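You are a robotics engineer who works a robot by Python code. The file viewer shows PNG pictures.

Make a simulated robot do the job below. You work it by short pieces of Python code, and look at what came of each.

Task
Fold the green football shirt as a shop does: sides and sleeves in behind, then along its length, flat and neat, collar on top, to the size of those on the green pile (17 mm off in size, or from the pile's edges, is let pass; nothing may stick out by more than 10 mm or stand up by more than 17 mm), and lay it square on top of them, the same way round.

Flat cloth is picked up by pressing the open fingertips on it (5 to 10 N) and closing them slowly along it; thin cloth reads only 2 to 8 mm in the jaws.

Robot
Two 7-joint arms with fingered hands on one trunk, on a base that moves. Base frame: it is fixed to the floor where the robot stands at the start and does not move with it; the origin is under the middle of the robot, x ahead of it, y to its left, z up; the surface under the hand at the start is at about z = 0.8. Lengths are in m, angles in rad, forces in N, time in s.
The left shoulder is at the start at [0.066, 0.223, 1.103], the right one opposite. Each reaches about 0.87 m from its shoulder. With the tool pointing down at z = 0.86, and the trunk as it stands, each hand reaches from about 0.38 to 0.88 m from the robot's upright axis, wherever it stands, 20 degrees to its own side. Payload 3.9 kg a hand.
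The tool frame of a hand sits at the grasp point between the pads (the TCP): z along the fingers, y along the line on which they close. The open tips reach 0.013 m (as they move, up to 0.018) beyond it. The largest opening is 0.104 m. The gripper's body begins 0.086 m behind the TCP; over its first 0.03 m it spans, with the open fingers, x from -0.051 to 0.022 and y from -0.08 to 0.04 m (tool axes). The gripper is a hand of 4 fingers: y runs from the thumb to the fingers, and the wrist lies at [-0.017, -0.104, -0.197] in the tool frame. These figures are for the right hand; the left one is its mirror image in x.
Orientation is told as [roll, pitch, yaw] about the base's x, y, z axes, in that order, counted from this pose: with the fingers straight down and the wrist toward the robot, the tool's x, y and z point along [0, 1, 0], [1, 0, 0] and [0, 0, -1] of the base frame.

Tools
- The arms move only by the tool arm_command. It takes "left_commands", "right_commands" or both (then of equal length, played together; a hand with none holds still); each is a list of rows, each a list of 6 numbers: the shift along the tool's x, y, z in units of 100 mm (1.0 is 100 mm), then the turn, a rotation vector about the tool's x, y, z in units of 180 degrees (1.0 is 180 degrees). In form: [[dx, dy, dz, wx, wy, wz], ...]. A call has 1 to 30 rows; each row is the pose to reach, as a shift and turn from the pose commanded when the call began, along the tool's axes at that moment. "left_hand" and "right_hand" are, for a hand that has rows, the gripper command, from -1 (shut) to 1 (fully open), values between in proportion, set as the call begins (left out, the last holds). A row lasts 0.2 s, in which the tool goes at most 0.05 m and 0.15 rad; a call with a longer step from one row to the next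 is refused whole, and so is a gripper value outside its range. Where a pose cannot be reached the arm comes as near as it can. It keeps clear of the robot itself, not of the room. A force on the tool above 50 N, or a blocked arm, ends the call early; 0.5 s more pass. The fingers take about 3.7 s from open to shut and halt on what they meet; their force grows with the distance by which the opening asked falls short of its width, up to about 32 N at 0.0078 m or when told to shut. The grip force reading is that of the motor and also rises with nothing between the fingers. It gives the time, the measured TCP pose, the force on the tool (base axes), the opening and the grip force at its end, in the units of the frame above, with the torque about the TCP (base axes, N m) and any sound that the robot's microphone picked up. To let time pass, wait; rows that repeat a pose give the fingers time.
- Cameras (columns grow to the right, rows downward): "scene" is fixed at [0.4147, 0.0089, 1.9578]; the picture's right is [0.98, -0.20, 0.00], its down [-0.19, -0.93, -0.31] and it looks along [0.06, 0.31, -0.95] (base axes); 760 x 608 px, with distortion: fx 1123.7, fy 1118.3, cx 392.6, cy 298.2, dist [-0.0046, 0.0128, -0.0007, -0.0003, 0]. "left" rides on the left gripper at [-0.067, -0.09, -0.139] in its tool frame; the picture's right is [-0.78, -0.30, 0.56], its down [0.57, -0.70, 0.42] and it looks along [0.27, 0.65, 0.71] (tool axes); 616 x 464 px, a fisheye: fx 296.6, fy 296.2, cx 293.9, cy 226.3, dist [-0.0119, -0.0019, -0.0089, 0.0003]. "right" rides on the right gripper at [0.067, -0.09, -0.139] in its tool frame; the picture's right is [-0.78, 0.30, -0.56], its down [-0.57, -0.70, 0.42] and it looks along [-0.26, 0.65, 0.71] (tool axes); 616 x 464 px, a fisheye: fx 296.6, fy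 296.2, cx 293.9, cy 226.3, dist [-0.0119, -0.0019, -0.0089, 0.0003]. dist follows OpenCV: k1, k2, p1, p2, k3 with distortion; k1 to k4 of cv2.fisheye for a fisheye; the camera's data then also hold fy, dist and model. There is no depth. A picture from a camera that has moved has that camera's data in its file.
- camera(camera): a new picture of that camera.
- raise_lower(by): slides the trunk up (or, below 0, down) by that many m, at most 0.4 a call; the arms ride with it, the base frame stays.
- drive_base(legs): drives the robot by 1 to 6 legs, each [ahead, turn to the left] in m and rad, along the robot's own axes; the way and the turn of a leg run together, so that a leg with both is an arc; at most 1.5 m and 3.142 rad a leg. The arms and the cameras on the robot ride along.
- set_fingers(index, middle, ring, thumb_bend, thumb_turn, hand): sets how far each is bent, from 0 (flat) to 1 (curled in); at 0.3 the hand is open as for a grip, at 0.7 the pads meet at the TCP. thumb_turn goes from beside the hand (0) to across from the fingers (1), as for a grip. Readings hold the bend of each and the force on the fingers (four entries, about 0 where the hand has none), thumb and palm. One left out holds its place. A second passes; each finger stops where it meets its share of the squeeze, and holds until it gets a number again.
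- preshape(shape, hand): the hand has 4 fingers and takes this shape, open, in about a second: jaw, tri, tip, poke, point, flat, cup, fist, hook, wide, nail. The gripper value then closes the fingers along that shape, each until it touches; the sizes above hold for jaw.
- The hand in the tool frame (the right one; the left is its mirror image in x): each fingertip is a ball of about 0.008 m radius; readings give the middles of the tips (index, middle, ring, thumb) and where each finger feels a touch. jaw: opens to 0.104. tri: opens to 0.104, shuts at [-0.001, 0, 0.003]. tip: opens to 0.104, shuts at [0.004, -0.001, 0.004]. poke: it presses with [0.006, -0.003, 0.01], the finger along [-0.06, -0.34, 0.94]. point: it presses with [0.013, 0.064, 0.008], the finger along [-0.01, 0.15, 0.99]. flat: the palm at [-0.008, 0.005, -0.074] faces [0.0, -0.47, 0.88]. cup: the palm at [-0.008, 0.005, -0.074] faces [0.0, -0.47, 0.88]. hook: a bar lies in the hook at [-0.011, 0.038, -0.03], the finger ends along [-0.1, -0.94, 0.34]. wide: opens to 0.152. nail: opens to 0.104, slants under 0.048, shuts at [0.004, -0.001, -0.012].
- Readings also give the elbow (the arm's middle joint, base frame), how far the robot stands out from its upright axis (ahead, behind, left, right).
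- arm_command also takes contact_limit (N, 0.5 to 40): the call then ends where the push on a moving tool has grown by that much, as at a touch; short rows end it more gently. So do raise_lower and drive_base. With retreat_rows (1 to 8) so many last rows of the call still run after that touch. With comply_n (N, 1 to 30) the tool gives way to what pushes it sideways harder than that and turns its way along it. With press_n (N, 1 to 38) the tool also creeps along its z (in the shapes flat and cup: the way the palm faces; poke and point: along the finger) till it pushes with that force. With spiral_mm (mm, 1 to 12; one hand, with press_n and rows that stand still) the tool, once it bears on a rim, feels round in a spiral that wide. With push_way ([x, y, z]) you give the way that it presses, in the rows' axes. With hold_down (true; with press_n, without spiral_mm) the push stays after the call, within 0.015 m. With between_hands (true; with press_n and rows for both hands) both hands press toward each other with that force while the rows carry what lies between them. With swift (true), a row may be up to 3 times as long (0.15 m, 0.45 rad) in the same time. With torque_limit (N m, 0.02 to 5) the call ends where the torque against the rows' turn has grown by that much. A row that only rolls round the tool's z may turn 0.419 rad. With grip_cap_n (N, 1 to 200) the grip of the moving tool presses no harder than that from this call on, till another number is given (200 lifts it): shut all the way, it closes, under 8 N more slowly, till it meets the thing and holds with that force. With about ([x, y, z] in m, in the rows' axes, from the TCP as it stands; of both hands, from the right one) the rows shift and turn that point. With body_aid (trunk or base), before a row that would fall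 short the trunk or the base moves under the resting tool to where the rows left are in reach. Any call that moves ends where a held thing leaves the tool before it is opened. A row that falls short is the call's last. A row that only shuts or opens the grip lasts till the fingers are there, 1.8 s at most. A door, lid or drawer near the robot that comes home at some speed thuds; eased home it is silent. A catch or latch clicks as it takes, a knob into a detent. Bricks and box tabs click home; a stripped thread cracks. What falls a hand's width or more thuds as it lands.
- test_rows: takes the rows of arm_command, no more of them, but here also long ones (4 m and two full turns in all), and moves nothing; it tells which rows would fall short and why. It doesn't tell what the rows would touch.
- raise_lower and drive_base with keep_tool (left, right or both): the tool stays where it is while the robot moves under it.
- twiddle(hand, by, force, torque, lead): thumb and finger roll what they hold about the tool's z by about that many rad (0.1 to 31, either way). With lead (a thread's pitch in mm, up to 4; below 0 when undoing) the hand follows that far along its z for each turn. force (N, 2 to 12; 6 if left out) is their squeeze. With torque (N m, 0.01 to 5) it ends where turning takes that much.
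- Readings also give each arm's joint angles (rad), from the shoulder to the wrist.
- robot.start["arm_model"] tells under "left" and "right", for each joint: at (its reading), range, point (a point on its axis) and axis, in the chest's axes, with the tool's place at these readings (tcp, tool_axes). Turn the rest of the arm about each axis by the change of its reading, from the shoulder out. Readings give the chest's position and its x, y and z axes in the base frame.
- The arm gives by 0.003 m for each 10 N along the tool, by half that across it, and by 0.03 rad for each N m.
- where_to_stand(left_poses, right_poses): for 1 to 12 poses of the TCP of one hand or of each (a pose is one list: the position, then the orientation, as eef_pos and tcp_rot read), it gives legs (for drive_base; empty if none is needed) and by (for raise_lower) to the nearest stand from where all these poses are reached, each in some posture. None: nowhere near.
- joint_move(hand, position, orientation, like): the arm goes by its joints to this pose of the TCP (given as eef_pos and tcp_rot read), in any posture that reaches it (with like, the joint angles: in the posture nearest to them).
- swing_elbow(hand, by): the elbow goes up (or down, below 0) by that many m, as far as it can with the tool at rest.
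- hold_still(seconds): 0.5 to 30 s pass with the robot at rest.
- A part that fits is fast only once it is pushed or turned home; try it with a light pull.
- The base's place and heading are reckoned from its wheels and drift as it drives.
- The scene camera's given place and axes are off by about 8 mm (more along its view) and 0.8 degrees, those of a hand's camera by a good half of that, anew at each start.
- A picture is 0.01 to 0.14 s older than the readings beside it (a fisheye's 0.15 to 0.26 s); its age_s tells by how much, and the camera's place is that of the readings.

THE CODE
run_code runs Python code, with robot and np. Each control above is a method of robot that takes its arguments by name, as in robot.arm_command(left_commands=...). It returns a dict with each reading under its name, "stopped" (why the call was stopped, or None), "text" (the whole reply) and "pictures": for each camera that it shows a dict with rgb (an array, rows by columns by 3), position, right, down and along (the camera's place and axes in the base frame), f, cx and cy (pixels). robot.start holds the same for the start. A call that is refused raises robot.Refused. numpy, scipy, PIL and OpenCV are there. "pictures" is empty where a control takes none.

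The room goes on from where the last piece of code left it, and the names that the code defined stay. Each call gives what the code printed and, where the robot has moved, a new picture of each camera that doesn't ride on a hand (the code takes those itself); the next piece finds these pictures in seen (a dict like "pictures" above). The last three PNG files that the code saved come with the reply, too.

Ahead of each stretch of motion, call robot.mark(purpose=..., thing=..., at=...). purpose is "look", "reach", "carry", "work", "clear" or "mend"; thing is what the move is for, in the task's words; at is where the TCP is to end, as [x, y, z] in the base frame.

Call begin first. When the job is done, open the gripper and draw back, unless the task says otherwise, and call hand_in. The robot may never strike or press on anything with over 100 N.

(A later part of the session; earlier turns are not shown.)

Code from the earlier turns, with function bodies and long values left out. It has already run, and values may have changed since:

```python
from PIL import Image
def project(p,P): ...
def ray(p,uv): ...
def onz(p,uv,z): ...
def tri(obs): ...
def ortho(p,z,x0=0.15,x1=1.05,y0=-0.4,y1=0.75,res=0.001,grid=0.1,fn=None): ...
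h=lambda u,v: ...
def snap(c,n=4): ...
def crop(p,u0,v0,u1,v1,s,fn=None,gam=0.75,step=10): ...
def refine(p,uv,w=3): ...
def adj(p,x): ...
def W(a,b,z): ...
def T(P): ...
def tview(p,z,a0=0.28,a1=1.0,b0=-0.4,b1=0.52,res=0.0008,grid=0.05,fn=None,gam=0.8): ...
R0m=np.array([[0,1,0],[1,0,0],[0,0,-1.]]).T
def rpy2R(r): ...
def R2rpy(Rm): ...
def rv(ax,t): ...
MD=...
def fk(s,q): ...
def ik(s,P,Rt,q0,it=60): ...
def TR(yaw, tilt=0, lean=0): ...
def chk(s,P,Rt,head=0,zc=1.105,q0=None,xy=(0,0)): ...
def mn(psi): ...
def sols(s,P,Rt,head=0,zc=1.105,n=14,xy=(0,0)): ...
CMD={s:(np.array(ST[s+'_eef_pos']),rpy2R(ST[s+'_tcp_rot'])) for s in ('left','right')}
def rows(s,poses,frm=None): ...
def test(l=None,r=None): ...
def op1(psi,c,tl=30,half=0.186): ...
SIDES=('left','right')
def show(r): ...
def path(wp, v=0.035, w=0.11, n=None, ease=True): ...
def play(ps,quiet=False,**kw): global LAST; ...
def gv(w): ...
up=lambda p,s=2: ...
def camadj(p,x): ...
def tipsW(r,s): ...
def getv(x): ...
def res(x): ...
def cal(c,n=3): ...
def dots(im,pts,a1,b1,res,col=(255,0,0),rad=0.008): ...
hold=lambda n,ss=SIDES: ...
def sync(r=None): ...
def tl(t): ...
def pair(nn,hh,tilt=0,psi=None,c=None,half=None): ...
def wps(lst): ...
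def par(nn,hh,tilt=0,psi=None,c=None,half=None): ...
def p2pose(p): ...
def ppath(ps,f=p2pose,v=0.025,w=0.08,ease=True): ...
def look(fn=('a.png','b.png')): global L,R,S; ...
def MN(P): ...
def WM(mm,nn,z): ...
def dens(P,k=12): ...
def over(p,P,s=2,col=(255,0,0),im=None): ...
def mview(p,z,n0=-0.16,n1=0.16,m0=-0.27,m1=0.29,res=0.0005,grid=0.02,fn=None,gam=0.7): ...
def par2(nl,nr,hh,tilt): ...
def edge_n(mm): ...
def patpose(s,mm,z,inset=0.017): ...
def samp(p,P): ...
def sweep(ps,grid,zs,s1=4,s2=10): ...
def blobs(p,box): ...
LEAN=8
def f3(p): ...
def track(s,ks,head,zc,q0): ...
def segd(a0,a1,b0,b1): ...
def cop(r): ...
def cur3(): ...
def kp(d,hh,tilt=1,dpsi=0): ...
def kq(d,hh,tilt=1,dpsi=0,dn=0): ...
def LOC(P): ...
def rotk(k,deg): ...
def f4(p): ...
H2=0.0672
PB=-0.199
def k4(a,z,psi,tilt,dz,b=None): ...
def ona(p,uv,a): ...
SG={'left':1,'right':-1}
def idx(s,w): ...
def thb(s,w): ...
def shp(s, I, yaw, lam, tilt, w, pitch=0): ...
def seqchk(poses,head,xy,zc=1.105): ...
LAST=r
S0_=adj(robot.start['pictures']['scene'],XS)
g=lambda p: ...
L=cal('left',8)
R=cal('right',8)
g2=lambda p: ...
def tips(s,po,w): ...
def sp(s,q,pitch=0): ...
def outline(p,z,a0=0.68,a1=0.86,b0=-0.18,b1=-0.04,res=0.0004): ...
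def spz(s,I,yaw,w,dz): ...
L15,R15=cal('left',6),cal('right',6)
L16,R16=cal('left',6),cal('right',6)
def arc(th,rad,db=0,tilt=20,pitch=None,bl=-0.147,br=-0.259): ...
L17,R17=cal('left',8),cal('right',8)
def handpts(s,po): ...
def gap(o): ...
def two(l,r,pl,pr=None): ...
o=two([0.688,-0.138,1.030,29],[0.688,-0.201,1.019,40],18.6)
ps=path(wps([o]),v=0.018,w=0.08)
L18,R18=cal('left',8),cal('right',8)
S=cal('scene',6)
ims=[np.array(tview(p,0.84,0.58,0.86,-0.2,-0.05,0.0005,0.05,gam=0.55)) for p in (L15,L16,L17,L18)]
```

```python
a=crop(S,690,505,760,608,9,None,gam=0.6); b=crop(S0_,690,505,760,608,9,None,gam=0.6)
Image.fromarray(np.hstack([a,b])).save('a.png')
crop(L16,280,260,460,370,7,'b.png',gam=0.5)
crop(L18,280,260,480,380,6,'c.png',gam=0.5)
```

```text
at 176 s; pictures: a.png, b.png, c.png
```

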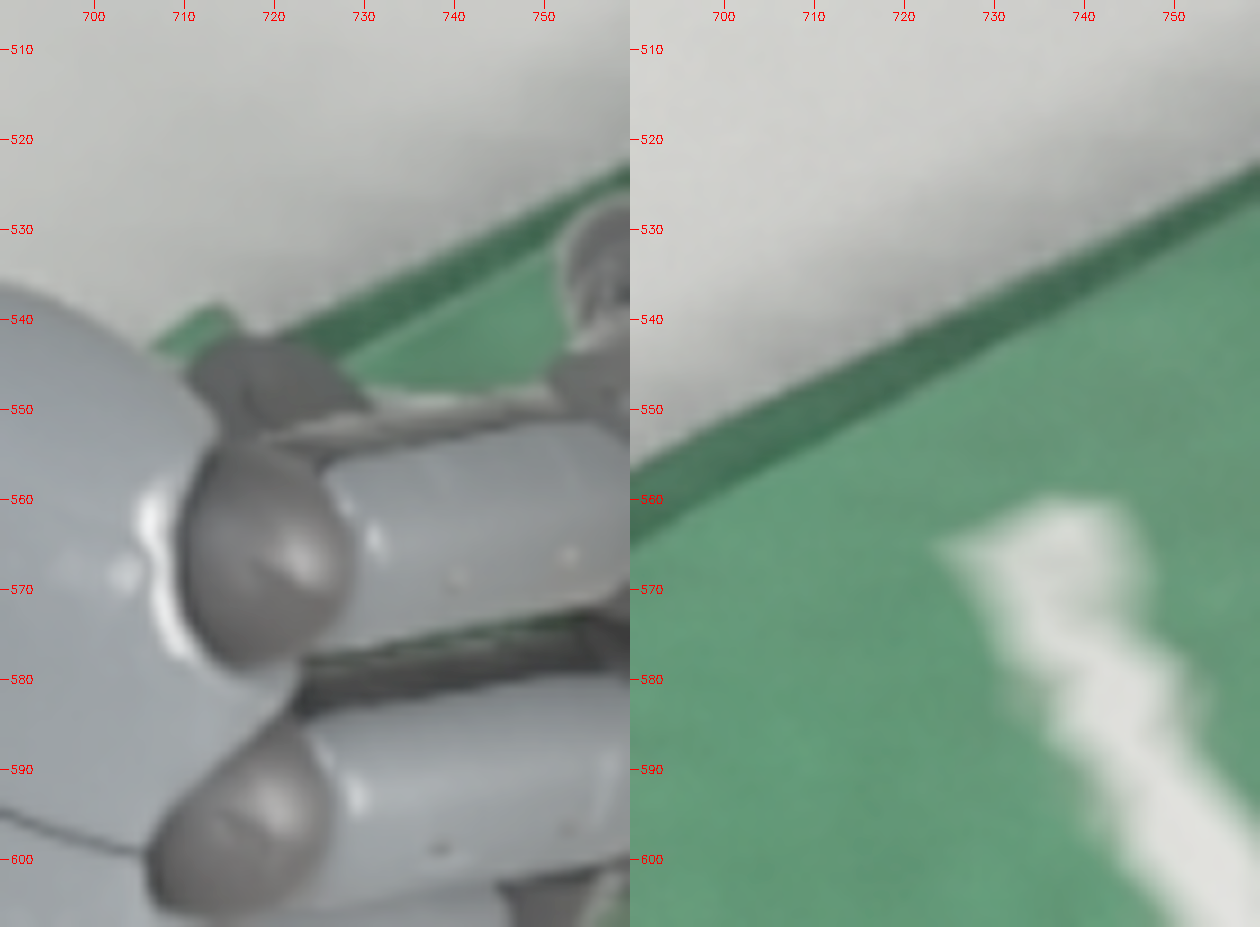

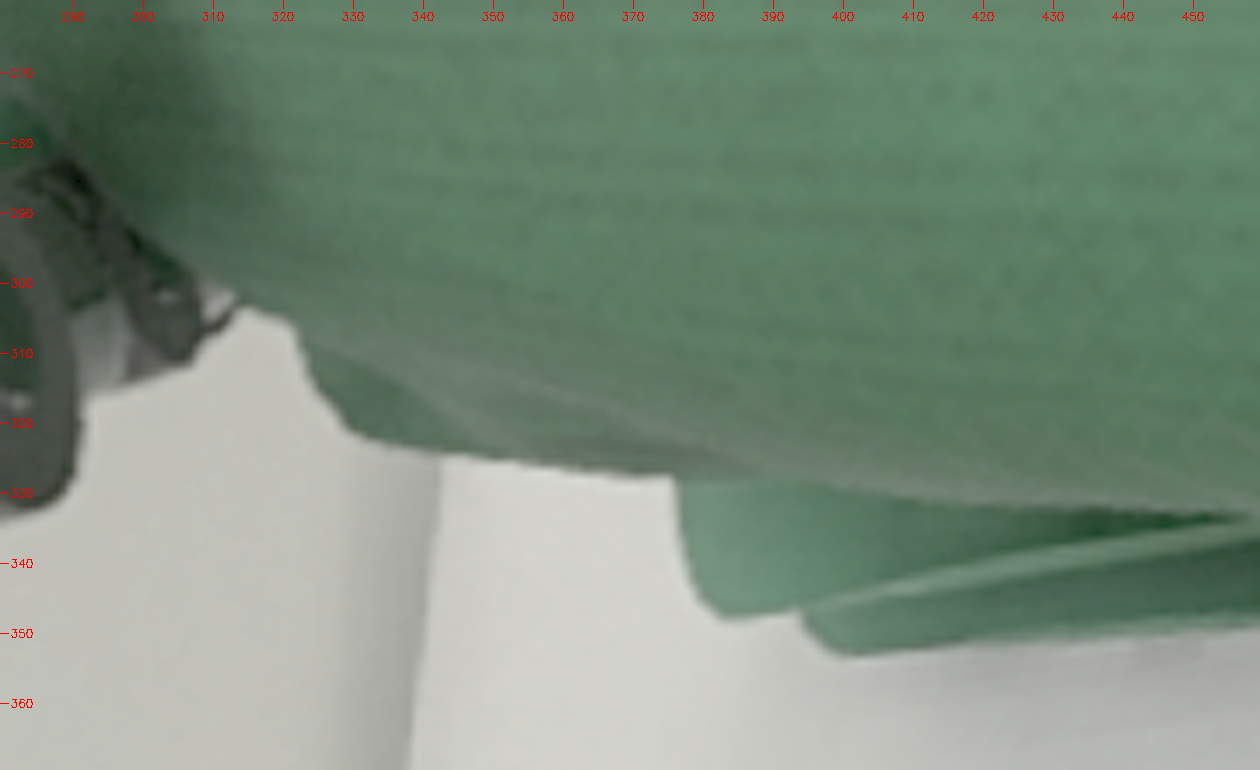

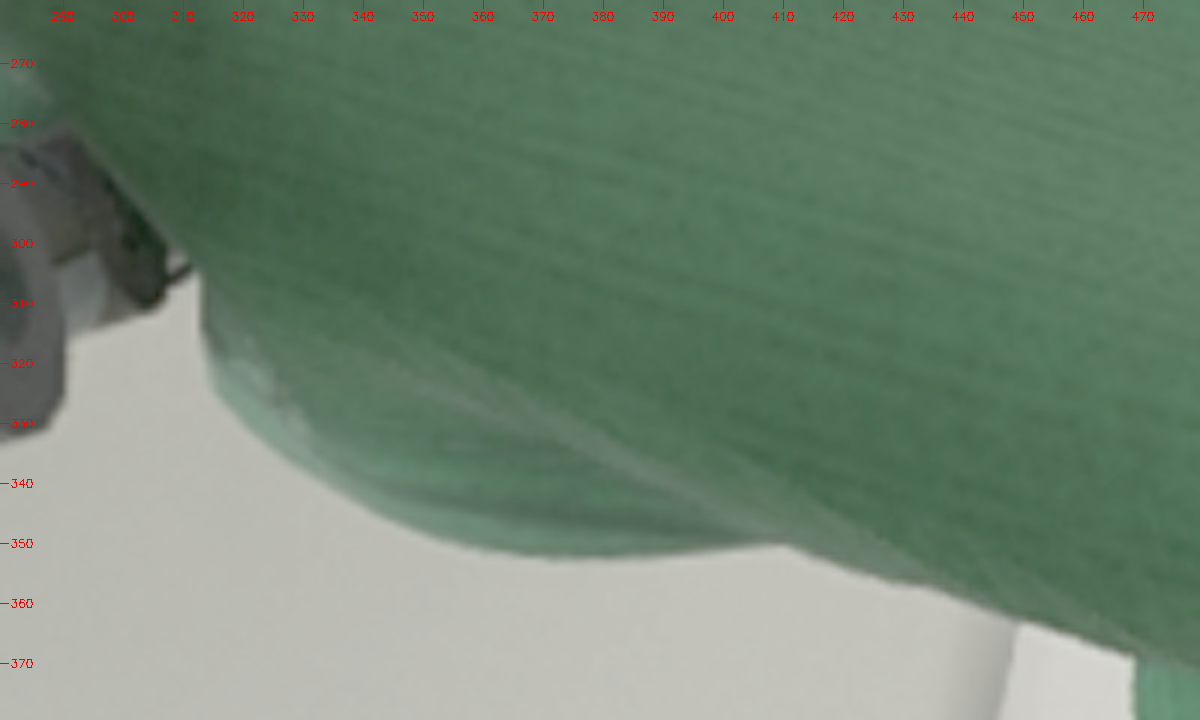

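```python
wp=wps([two([0.735,-0.138,1.0,28],[0.727,-0.204,0.992,38],13),
        two([0.770,-0.140,0.96,25],[0.765,-0.215,0.955,32],8),
        two([0.797,-0.146,0.905,18],[0.803,-0.256,0.905,18],4)])
ps=path(wp,v=0.02,w=0.08)
print(len(ps['left']),min(gap({s:ps[s][i] for s in SIDES}) for i in range(len(ps['left']))))
robot.mark(purpose='mend',thing='green football shirt',at=list(ps['left'][-1][0]))
r=play(ps)
look()
L19,R19=L,R
```

```text
12 0.01969286472246818
t 179.8 stopped None
left [ 0.7964 -0.1356  0.9078] rot [ 33.7 -19.9 -51.7] F [0.6, -0.4, 0.1] w 0.0034 g 31.6 ff [0.0, 0.0, 0.0, 0.0, 0.0, 0.1]
right [ 0.8057 -0.2657  0.9083] rot [-33.5 -19.2  89.7] F [0.1, -0.1, -0.2] w 0.0032 g 32.2 ff [0.0, 0.1, 0.1, 0.0, 0.1, 0.0]
at 180 s; pictures: scene, a.png, b.png
```

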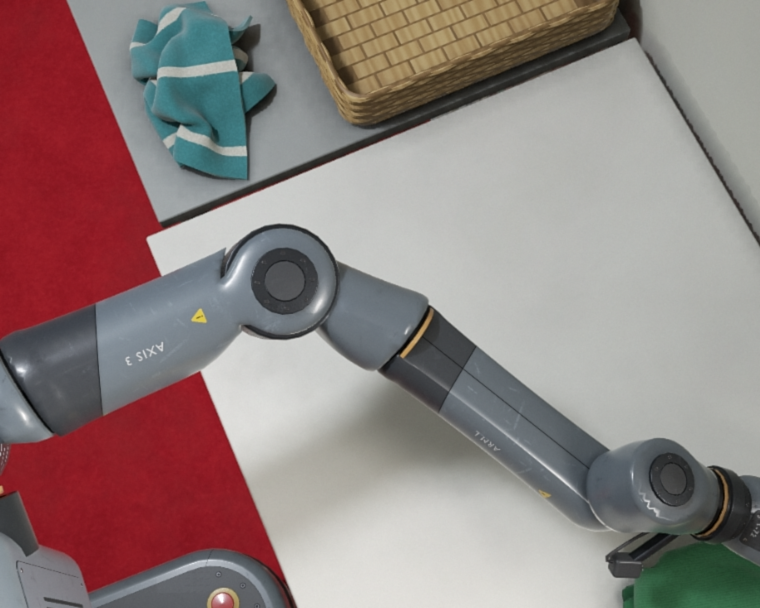

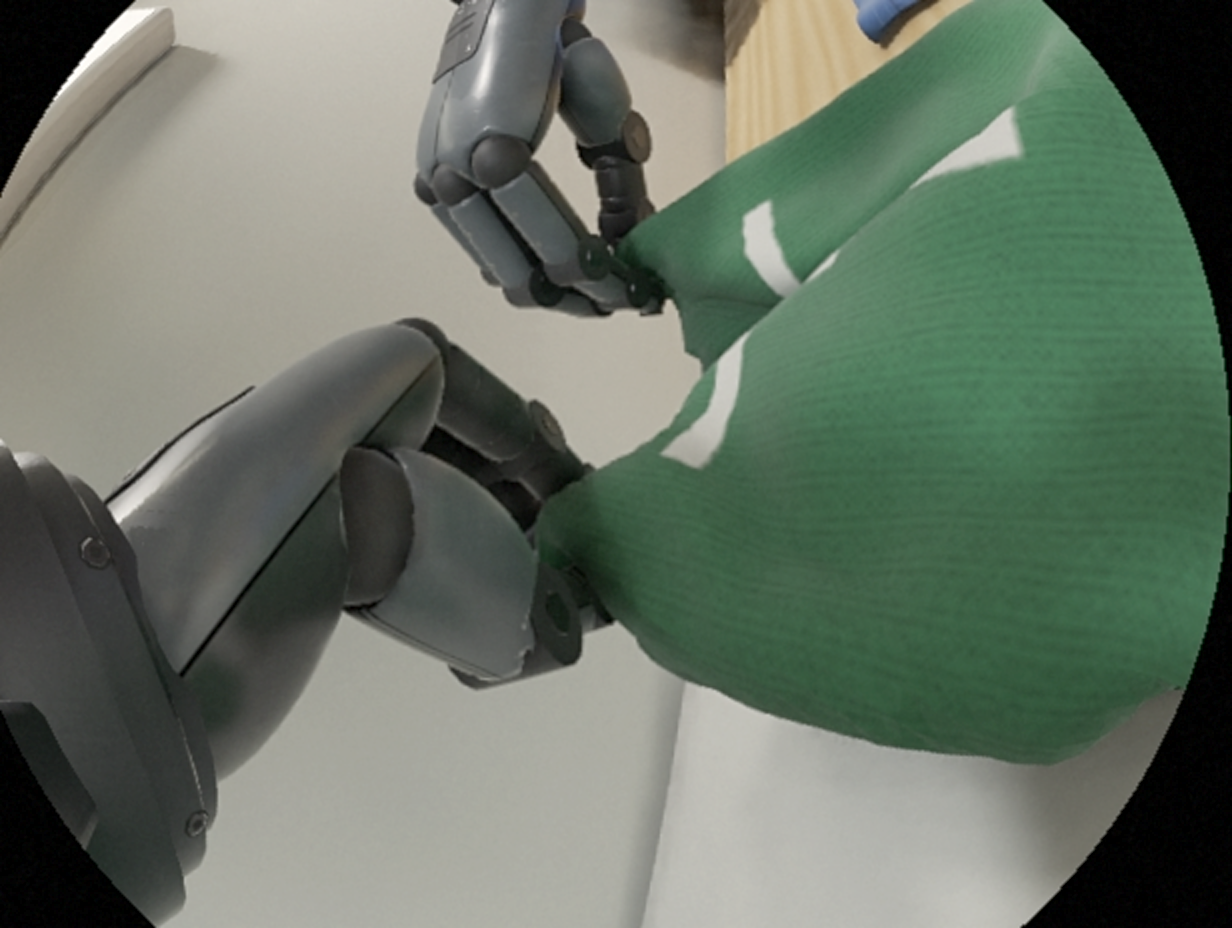

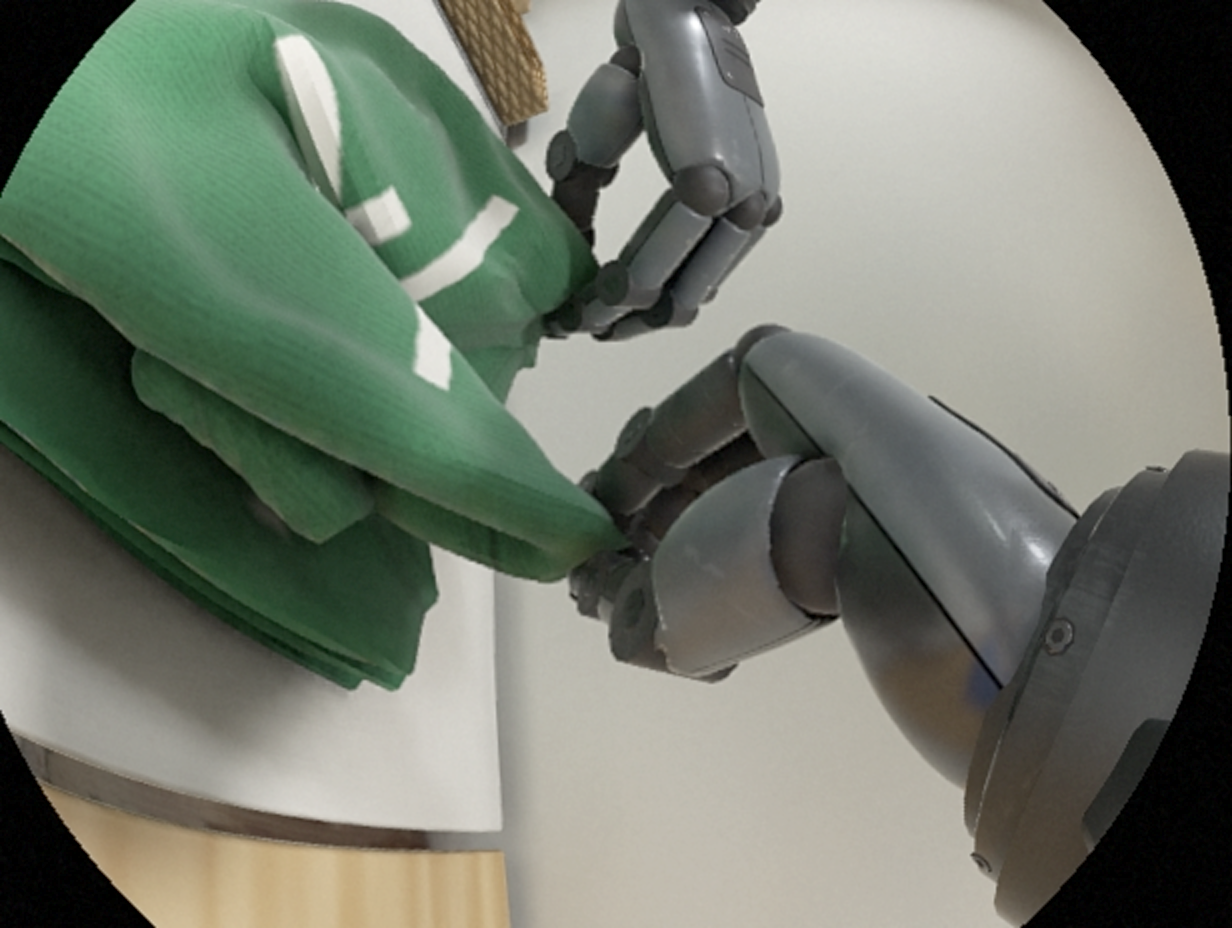

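```python
for nm,o in dict(bar_l=[(L19,(342,231)),(R19,(253,101))],bar_r=[(L19,(379,103)),(R19,(217,191))],foot=[(L19,(509,66)),(R19,(145,19))],
    tipR=[(L19,(343,176))],).items():
    if len(o)>1: X,e=tri(o);print(nm,T(X).round(4),np.round(e,4))
print(H2,LEAN,PB)
print(LAST['left_joint angles'],LAST['right_joint angles'])
print({s:[np.round(j['range'],2).tolist() for j in robot.start['arm_model'][s]['joints']] if 'joints' in robot.start['arm_model'][s] else list(robot.start['arm_model'][s].keys()) for s in SIDES})
```

```text
bar_l [ 0.7401 -0.1524  0.9079] [0.002 0.002]
bar_r [ 0.7336 -0.2414  0.8932] [0.0018 0.0018]
foot [ 0.6494 -0.1842  0.8872] [0.0012 0.0012]
0.0672 8 -0.199
[1.461, 0.503, -1.632, 1.218, 0.34, -0.386, 0.876] [0.901, 0.824, -0.506, 1.173, 1.77, -0.883, -1.412]
{'left': ['at', 'range', 'point', 'axis', 'slides', 'tcp', 'tool_axes'], 'right': ['at', 'range', 'point', 'axis', 'slides', 'tcp', 'tool_axes']}
at 180 s; pictures: none, as the robot has not moved
```

```python
print({s:MD[s]['rng'].round(2).tolist() for s in SIDES})
def RL(yaw=0,tilt=0,lean=0): return rv([0,0,1],np.radians(yaw))@rv([0,1,0],-np.radians(tilt))@rv([1,0,0],-np.radians(lean))@R0m
q0={s:np.array(LAST[s+'_joint angles']) for s in SIDES}
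for zc in (1.0,1.105,1.22):
  for tilt in (-15,0,20):
    out=[];q=q0['right'].copy()
    for r_ in (0.86,0.82,0.78,0.7,0.6,0.5,0.45,0.42,0.39,0.36,0.33):
        q,e,mg,pts=chk('right',np.array([r_,-0.068,0.82]),RL(0,tilt,-8),0,zc,q)
        out.append(f'{r_}:'+('X' if e>0.002 else f'{mg.min():.2f}j{mg.argmin()+1}'))
    print(zc,tilt,' '.join(out))
```

```text
{'left': [[-1.15, 2.97], [-0.4, 2.57], [-2.57, 2.57], [0.03, 2.51], [-2.86, 2.86], [-2.01, 2.01], [-3.0, 3.0]], 'right': [[-1.15, 2.97], [-0.4, 2.57], [-2.57, 2.57], [0.03, 2.51], [-2.86, 2.86], [-2.01, 2.01], [-3.0, 3.0]]}
1.0 -15 0.86:X 0.82:X 0.78:X 0.7:0.81j6 0.6:0.65j4 0.5:0.25j4 0.45:0.07j4 0.42:X 0.39:X 0.36:X 0.33:X
1.0 0 0.86:X 0.82:X 0.78:X 0.7:0.46j3 0.6:0.55j3 0.5:0.42j4 0.45:0.24j4 0.42:0.14j4 0.39:X 0.36:X 0.33:X
1.0 20 0.86:0.66j2 0.82:0.75j2 0.78:0.82j2 0.7:0.78j4 0.6:0.40j4 0.5:0.09j4 0.45:X 0.42:X 0.39:X 0.36:X 0.33:X
1.105 -15 0.86:X 0.82:X 0.78:X 0.7:X 0.6:X 0.5:X 0.45:X 0.42:0.08j3 0.39:0.29j4 0.36:0.18j4 0.33:0.09j4
1.105 0 0.86:X 0.82:0.39j4 0.78:0.95j2 0.7:0.98j4 0.6:0.55j4 0.5:0.20j4 0.45:0.06j4 0.42:X 0.39:X 0.36:X 0.33:X
1.105 20 0.86:0.39j4 0.82:0.60j2 0.78:0.66j2 0.7:0.74j2 0.6:0.56j4 0.5:0.27j4 0.45:0.15j4 0.42:0.09j4 0.39:X 0.36:X 0.33:X
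1.22 -15 0.86:X 0.82:X 0.78:X 0.7:X 0.6:X 0.5:X 0.45:0.05j2 0.42:0.34j2 0.39:0.35j4 0.36:0.27j4 0.33:0.20j4
1.22 0 0.86:X 0.82:X 0.78:X 0.7:X 0.6:X 0.5:0.34j5 0.45:0.24j5 0.42:0.19j5 0.39:0.13j5 0.36:0.08j5 0.33:0.05j5
1.22 20 0.86:X 0.82:X 0.78:X 0.7:X 0.6:X 0.5:X 0.45:X 0.42:X 0.39:0.05j2 0.36:0.05j1 0.33:X
at 180 s; pictures: none, as the robot has not moved
```

```python
def frame(r=None):
    r=r or LAST
    k=[k for k in r if k.startswith('robot x')][0]; return tuple(r[k])
FR=frame(); print(FR)
def WF(r_,l,z,F=None):
    F=F or FR; c,s_=np.cos(F[2]),np.sin(F[2]); return np.array([F[0]+c*r_-s_*l,F[1]+s_*r_+c*l,z])
def TF(P,F=None):
    F=F or FR; c,s_=np.cos(F[2]),np.sin(F[2]); d=np.array(P,float)-[F[0],F[1],0]
    return np.stack([c*d[...,0]+s_*d[...,1],-s_*d[...,0]+c*d[...,1],d[...,2]],-1)
def spF(s,I,yaw,tilt,w,pitch,lam=30,F=None):
    F=F or FR
    Rm=rv([0,0,1],F[2])@rv([0,1,0],-np.radians(pitch))@rv([0,0,1],np.radians(yaw))@rv([0,1,0],-np.radians(tilt))@rv([1,0,0],np.radians(SG[s]*lam))@R0m
    return (WF(*I,F)-Rm@idx(s,w),Rm)
def pk(r_,l,z,pitch,half=0.057,tilt=18,F=None): return {'left':spF('left',[r_,l+half,z],-63,tilt,0,pitch,F=F),'right':spF('right',[r_,l-half,z],72,tilt,0,pitch,F=F)}
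print([TF(CMD[s][0]).round(3) for s in SIDES])
wp=wps([pk(0.715,-0.17,1.0,10),pk(0.66,-0.14,1.10,15),pk(0.67,-0.06,1.14,15),pk(0.69,0,1.13,15)])
ps=path(wp,v=0.035,w=0.1)
print(len(ps['left']),min(gap({s:ps[s][i] for s in SIDES}) for i in range(len(ps['left']))))
print(test(ps['left'],ps['right']))
lay=wps([pk(0.69,0,1.13,15),pk(0.68,0,1.03,12),pk(0.62,0,0.96,5),pk(0.55,0,0.89,-5),pk(0.50,0,0.845,-10)])
print(test(lay['left'],lay['right']))
```

```text
(0.0408, 0.0006, 0.18)
[array([ 0.76 , -0.097,  0.909]), array([ 0.774, -0.228,  0.909])]
14 0.04206312618562905
every row is in reach
left fingertips at the last pose, as now bent (base frame): [[0.711, 0.177, 1.13], [0.719, 0.191, 1.14], [0.721, 0.207, 1.153], [0.703, 0.194, 1.131]]
right fingertips at the last pose, as now bent (base frame): [[0.731, 0.07, 1.131], [0.743, 0.06, 1.143], [0.755, 0.052, 1.156], [0.733, 0.057, 1.137]]
every row is in reach
left fingertips at the last pose, as now bent (base frame): [[0.525, 0.143, 0.844], [0.536, 0.157, 0.849], [0.543, 0.174, 0.859], [0.518, 0.16, 0.847]]
right fingertips at the last pose, as now bent (base frame): [[0.543, 0.038, 0.847], [0.559, 0.028, 0.853], [0.575, 0.021, 0.861], [0.548, 0.025, 0.852]]
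at 180 s; pictures: scene
```

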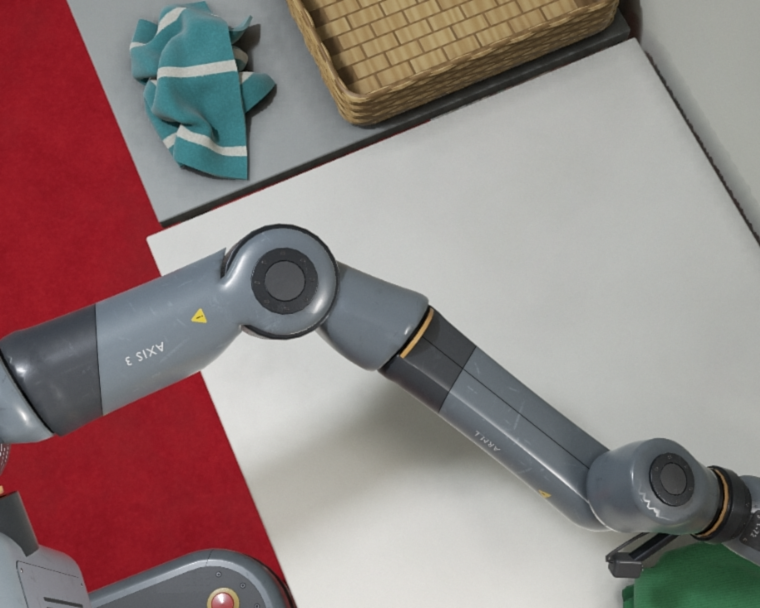

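```python
robot.mark(purpose='mend',thing='green football shirt',at=list(ps['left'][-1][0]))
r=play(ps,quiet=True)
print(r['stopped'])
F0=frame(r)
loc={s:(TF(CMD[s][0],F0),rv([0,0,1],-F0[2])@CMD[s][1]) for s in SIDES}
robot.mark(purpose='mend',thing='green football shirt',at=list(WF(0.69,0,1.13,(F0[0],F0[1],0.534))))
r=robot.drive_base(legs=[[0,0.534-F0[2]]]); LAST=r
FR=frame(r); print(FR,r['stopped'])
for s in SIDES: CMD[s]=(WF(*loc[s][0]),rv([0,0,1],FR[2])@loc[s][1]); print(s,(CMD[s][0]-np.array(r[s+'_eef_pos'])).round(4))
show(r); look()
```

```text
None
(0.0428, 0.0015, 0.521) None
left [ 0.0027 -0.0026  0.0012]
right [ 0.0003 -0.003  -0.0001]
t 185.3 stopped None
left [0.677  0.2641 1.1326] rot [ 44.7 -24.3 -38.2] F [0.5, 0.0, -0.4] w 0.0032 g 31.8 ff [0.0, 0.0, 0.0, 0.0, 0.0, 0.0]
right [0.7211 0.1355 1.1343] rot [-45.  -22.1 107.4] F [0.1, 0.0, -0.3] w 0.0029 g 32.1 ff [0.0, 0.1, 0.0, 0.0, 0.1, 0.0]
at 187 s; pictures: scene, a.png, b.png
```

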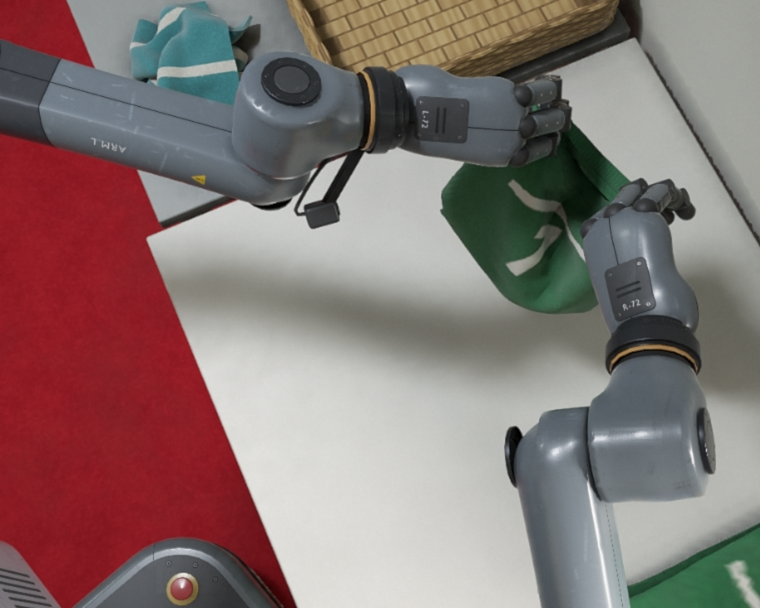

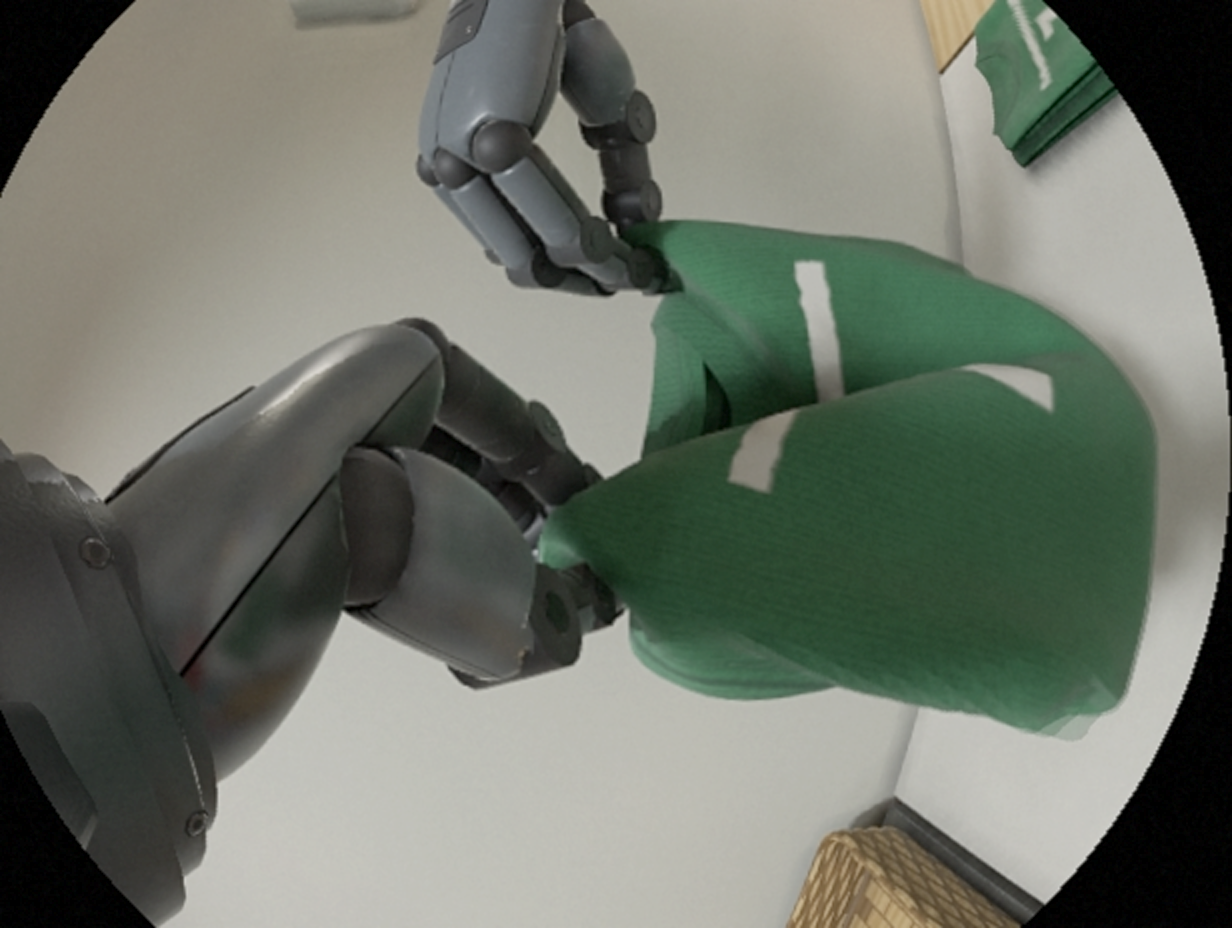

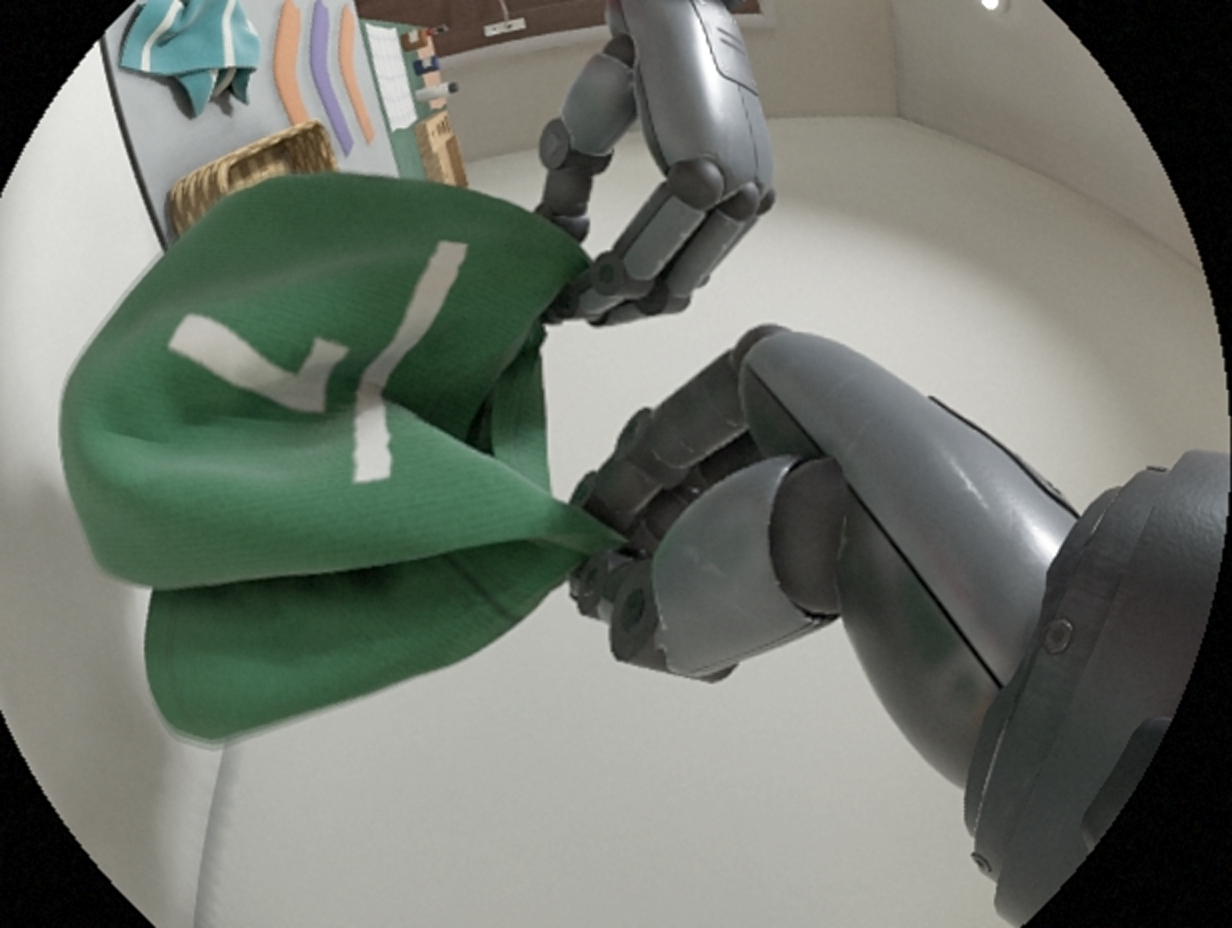

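```python
sync()
lay=wps([pk(0.695,0,1.05,13),pk(0.655,0,0.985,8),pk(0.585,0,0.915,0),pk(0.50,0,0.84,-10)])
ps=path(lay,v=0.03,w=0.1)
print(len(ps['left']),test(ps['left'],ps['right'])[:60])
for s in SIDES: 
    P,Rm=ps[s][-1]; print(TF(P+Rm@np.array([-SG[s]*0.067,-0.09,-0.139])).round(3))
robot.mark(purpose='mend',thing='green football shirt',at=list(ps['left'][-1][0]))
r=play(ps); look()
```

```text
16 every row is in reach
left fingertips at the last pose, as n
[0.347 0.11  0.927]
[ 0.357 -0.135  0.925]
t 192.2 stopped None
left [0.4992 0.2049 0.8437] rot [ 20.9 -13.2 -30.6] F [0.7, 0.1, 0.5] w 0.0022 g 32.1 ff [0.0, 0.0, 0.0, 0.1, 0.0, 0.0]
right [0.5406 0.076  0.8443] rot [-20.1 -14.8  99.5] F [0.4, 0.3, -0.1] w 0.0028 g 32.7 ff [0.1, 0.0, 0.0, 0.1, 0.0, 0.0]
at 194 s; pictures: scene, a.png, b.png
```

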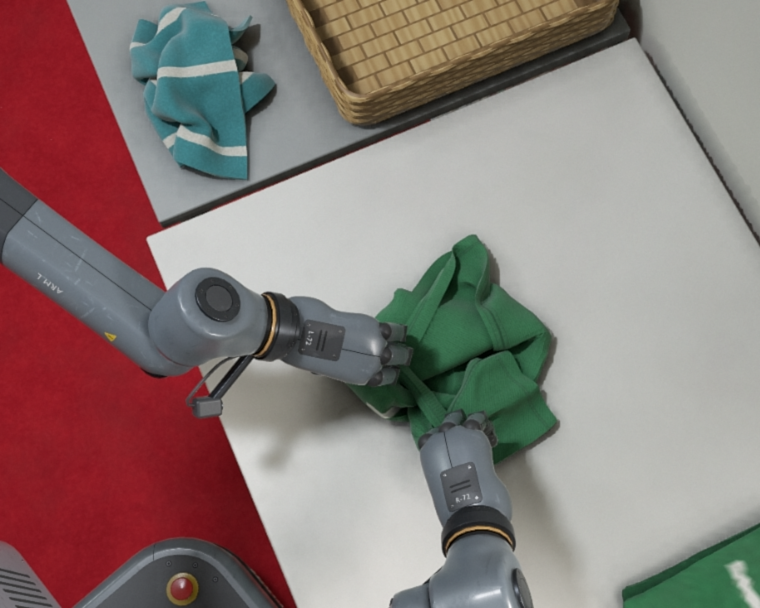

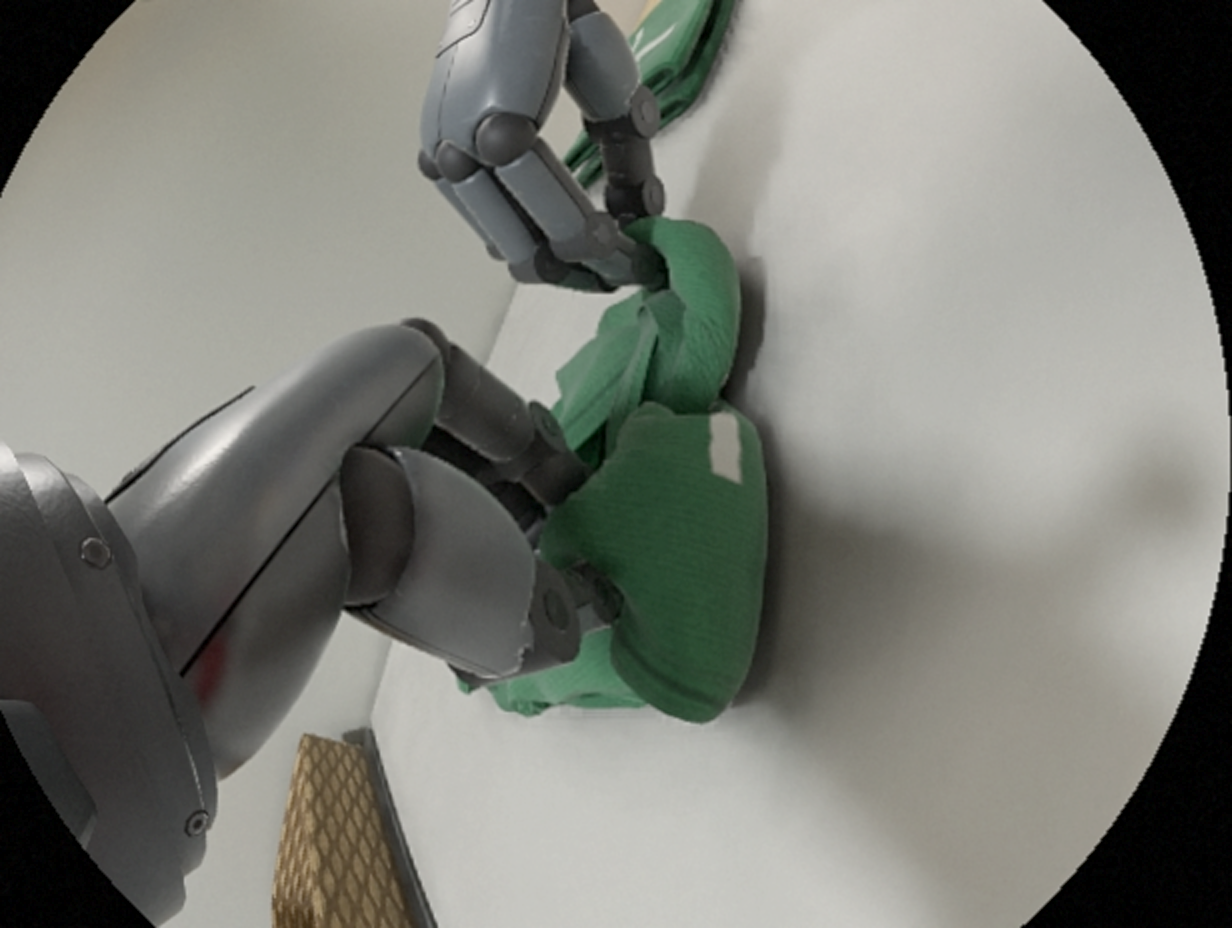

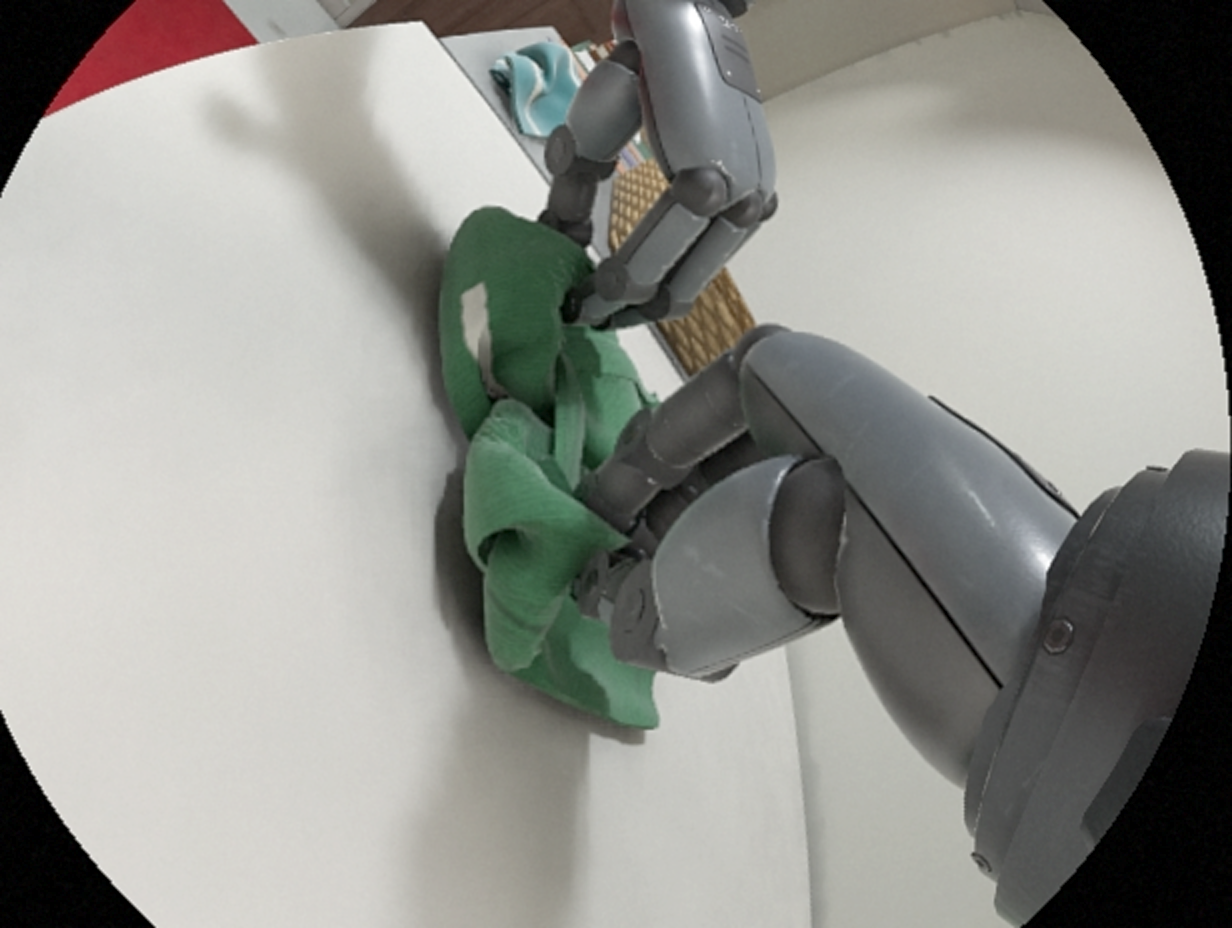

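```python
def fview(p,z,r0=0.3,r1=0.92,l0=-0.31,l1=0.31,res=0.0006,grid=0.05,fn=None,gam=0.6,F=None):
    F=F or FR; q=dict(p); Rz=rv([0,0,1],-F[2])
    q['position']=TF(p['position'],F)
    for k in ['right','down','along']: q[k]=Rz@np.array(p[k])
    q['rgb']=(255*(p['rgb']/255.)**gam).astype(np.uint8)
    return ortho(q,z,r0,r1,l0,l1,res,grid,fn)
S=cal('scene',10)
fview(S,0.82,0.4,0.75,-0.18,0.18,0.00035,0.05,'a.png')
a=crop(S,340,220,580,480,4,'b.png',gam=0.6,step=20)
print(TF(S['position']))
```

```text
[ 0.31759562 -0.17742974  1.96347088]
at 200 s; pictures: a.png, b.png
```

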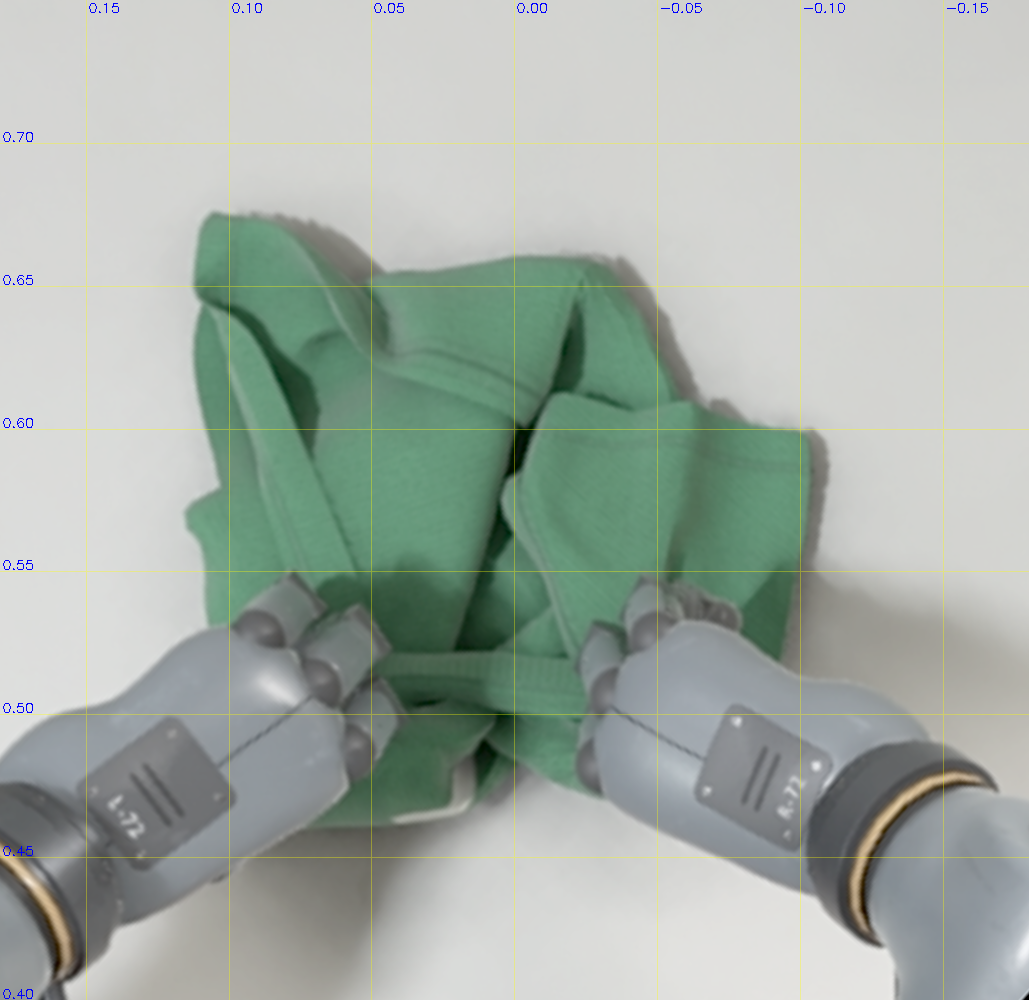

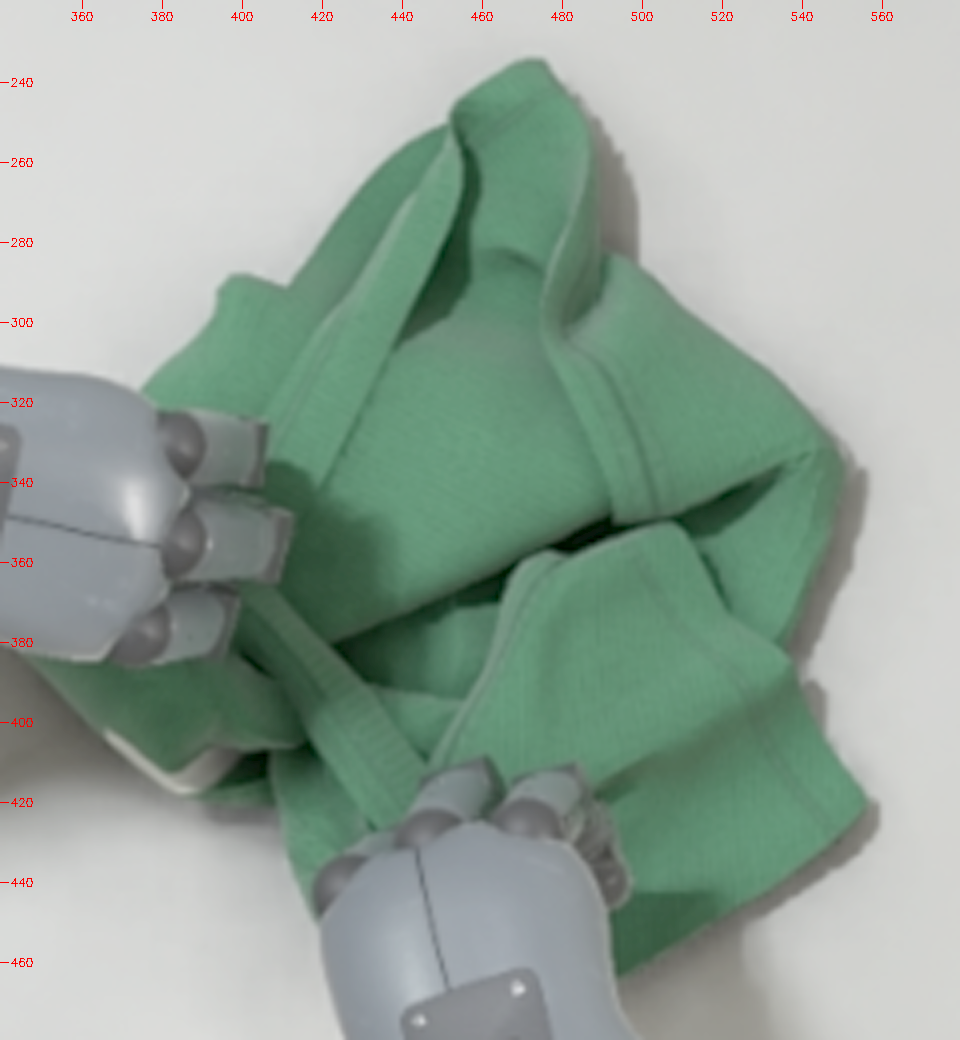

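```python
wp=wps([pk(0.465,0,0.845,-16,half=0.06),pk(0.43,0,0.832,-22,half=0.062)])
ps=path(wp,v=0.02,w=0.08)
end={s:ps[s][-1] for s in SIDES}
def PF(r_,l,z,yaw=0,tilt=0,lean=0,F=None):
    F=F or FR; return (WF(r_,l,z,F),rv([0,0,1],F[2])@RL(yaw,tilt,lean))
up1={s:(end[s][0]+WF(-0.008,SG[s]*0.004,0.035)-WF(0,0,0),end[s][1]) for s in SIDES}
up2={'left':PF(0.45,0.17,0.93,-25,0,5),'right':PF(0.45,-0.17,0.93,25,0,-5)}
allp={s:ps[s]+[up1[s],up2[s]] for s in SIDES}
print(test(allp['left'],allp['right'])[:400])
```

```text
every row is in reach
left fingertips at the last pose, as now bent (base frame): [[0.361, 0.365, 0.926], [0.357, 0.384, 0.924], [0.349, 0.403, 0.927], [0.343, 0.373, 0.929]]
right fingertips at the last pose, as now bent (base frame): [[0.517, 0.09, 0.928], [0.53, 0.076, 0.927], [0.545, 0.063, 0.927], [0.52, 0.077, 0.931]]
at 203 s; pictures: scene
```

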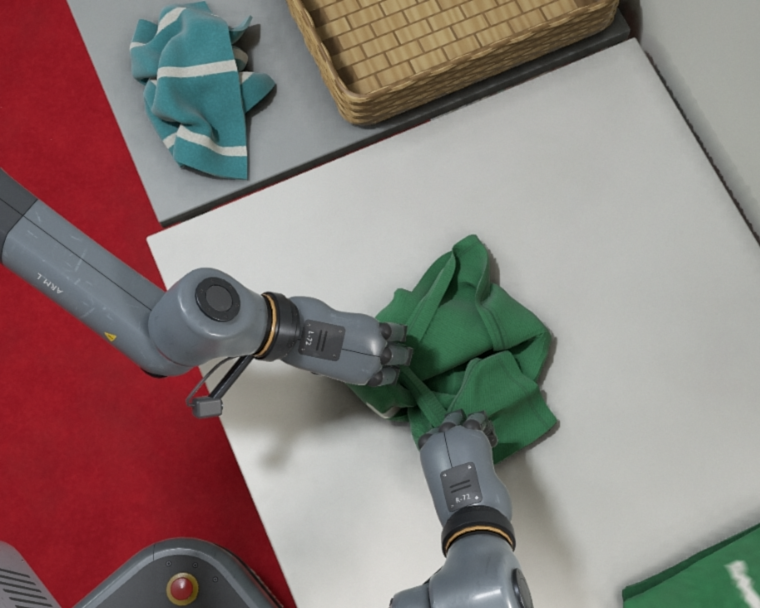

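```python
robot.mark(purpose='mend',thing='green football shirt',at=list(ps['left'][-1][0]))
r=play(ps,quiet=True); print(r['stopped'])
p2=path({s:[up1[s],up2[s]] for s in SIDES},v=0.025,w=0.1)
p2={s:[CMD[s]]*5+p2[s] for s in SIDES}
robot.mark(purpose='mend',thing='green football shirt',at=list(p2['left'][-1][0]))
r=play(p2,left_hand=gv(0.042),right_hand=gv(0.042))
look(); S=cal('scene',10)
fview(S,0.815,0.35,0.72,-0.19,0.19,0.00035,0.05,'c.png')
```

```text
None
t 208.0 stopped None
left [0.422  0.1923 0.8794] rot [  8.5  -6.9 -25.6] F [0.2, 0.1, 0.3] w 0.0435 g 0.1 ff [0.1, 0.0, 0.0, 0.0, 0.1, 0.0]
right [0.47  0.036 0.886] rot [-6.  -9.5 89.7] F [0.3, 0.2, -0.1] w 0.0416 g 0.0 ff [0.0, 0.0, 0.0, 0.1, 0.1, 0.0]
at 208 s; pictures: scene, a.png, b.png, c.png
```

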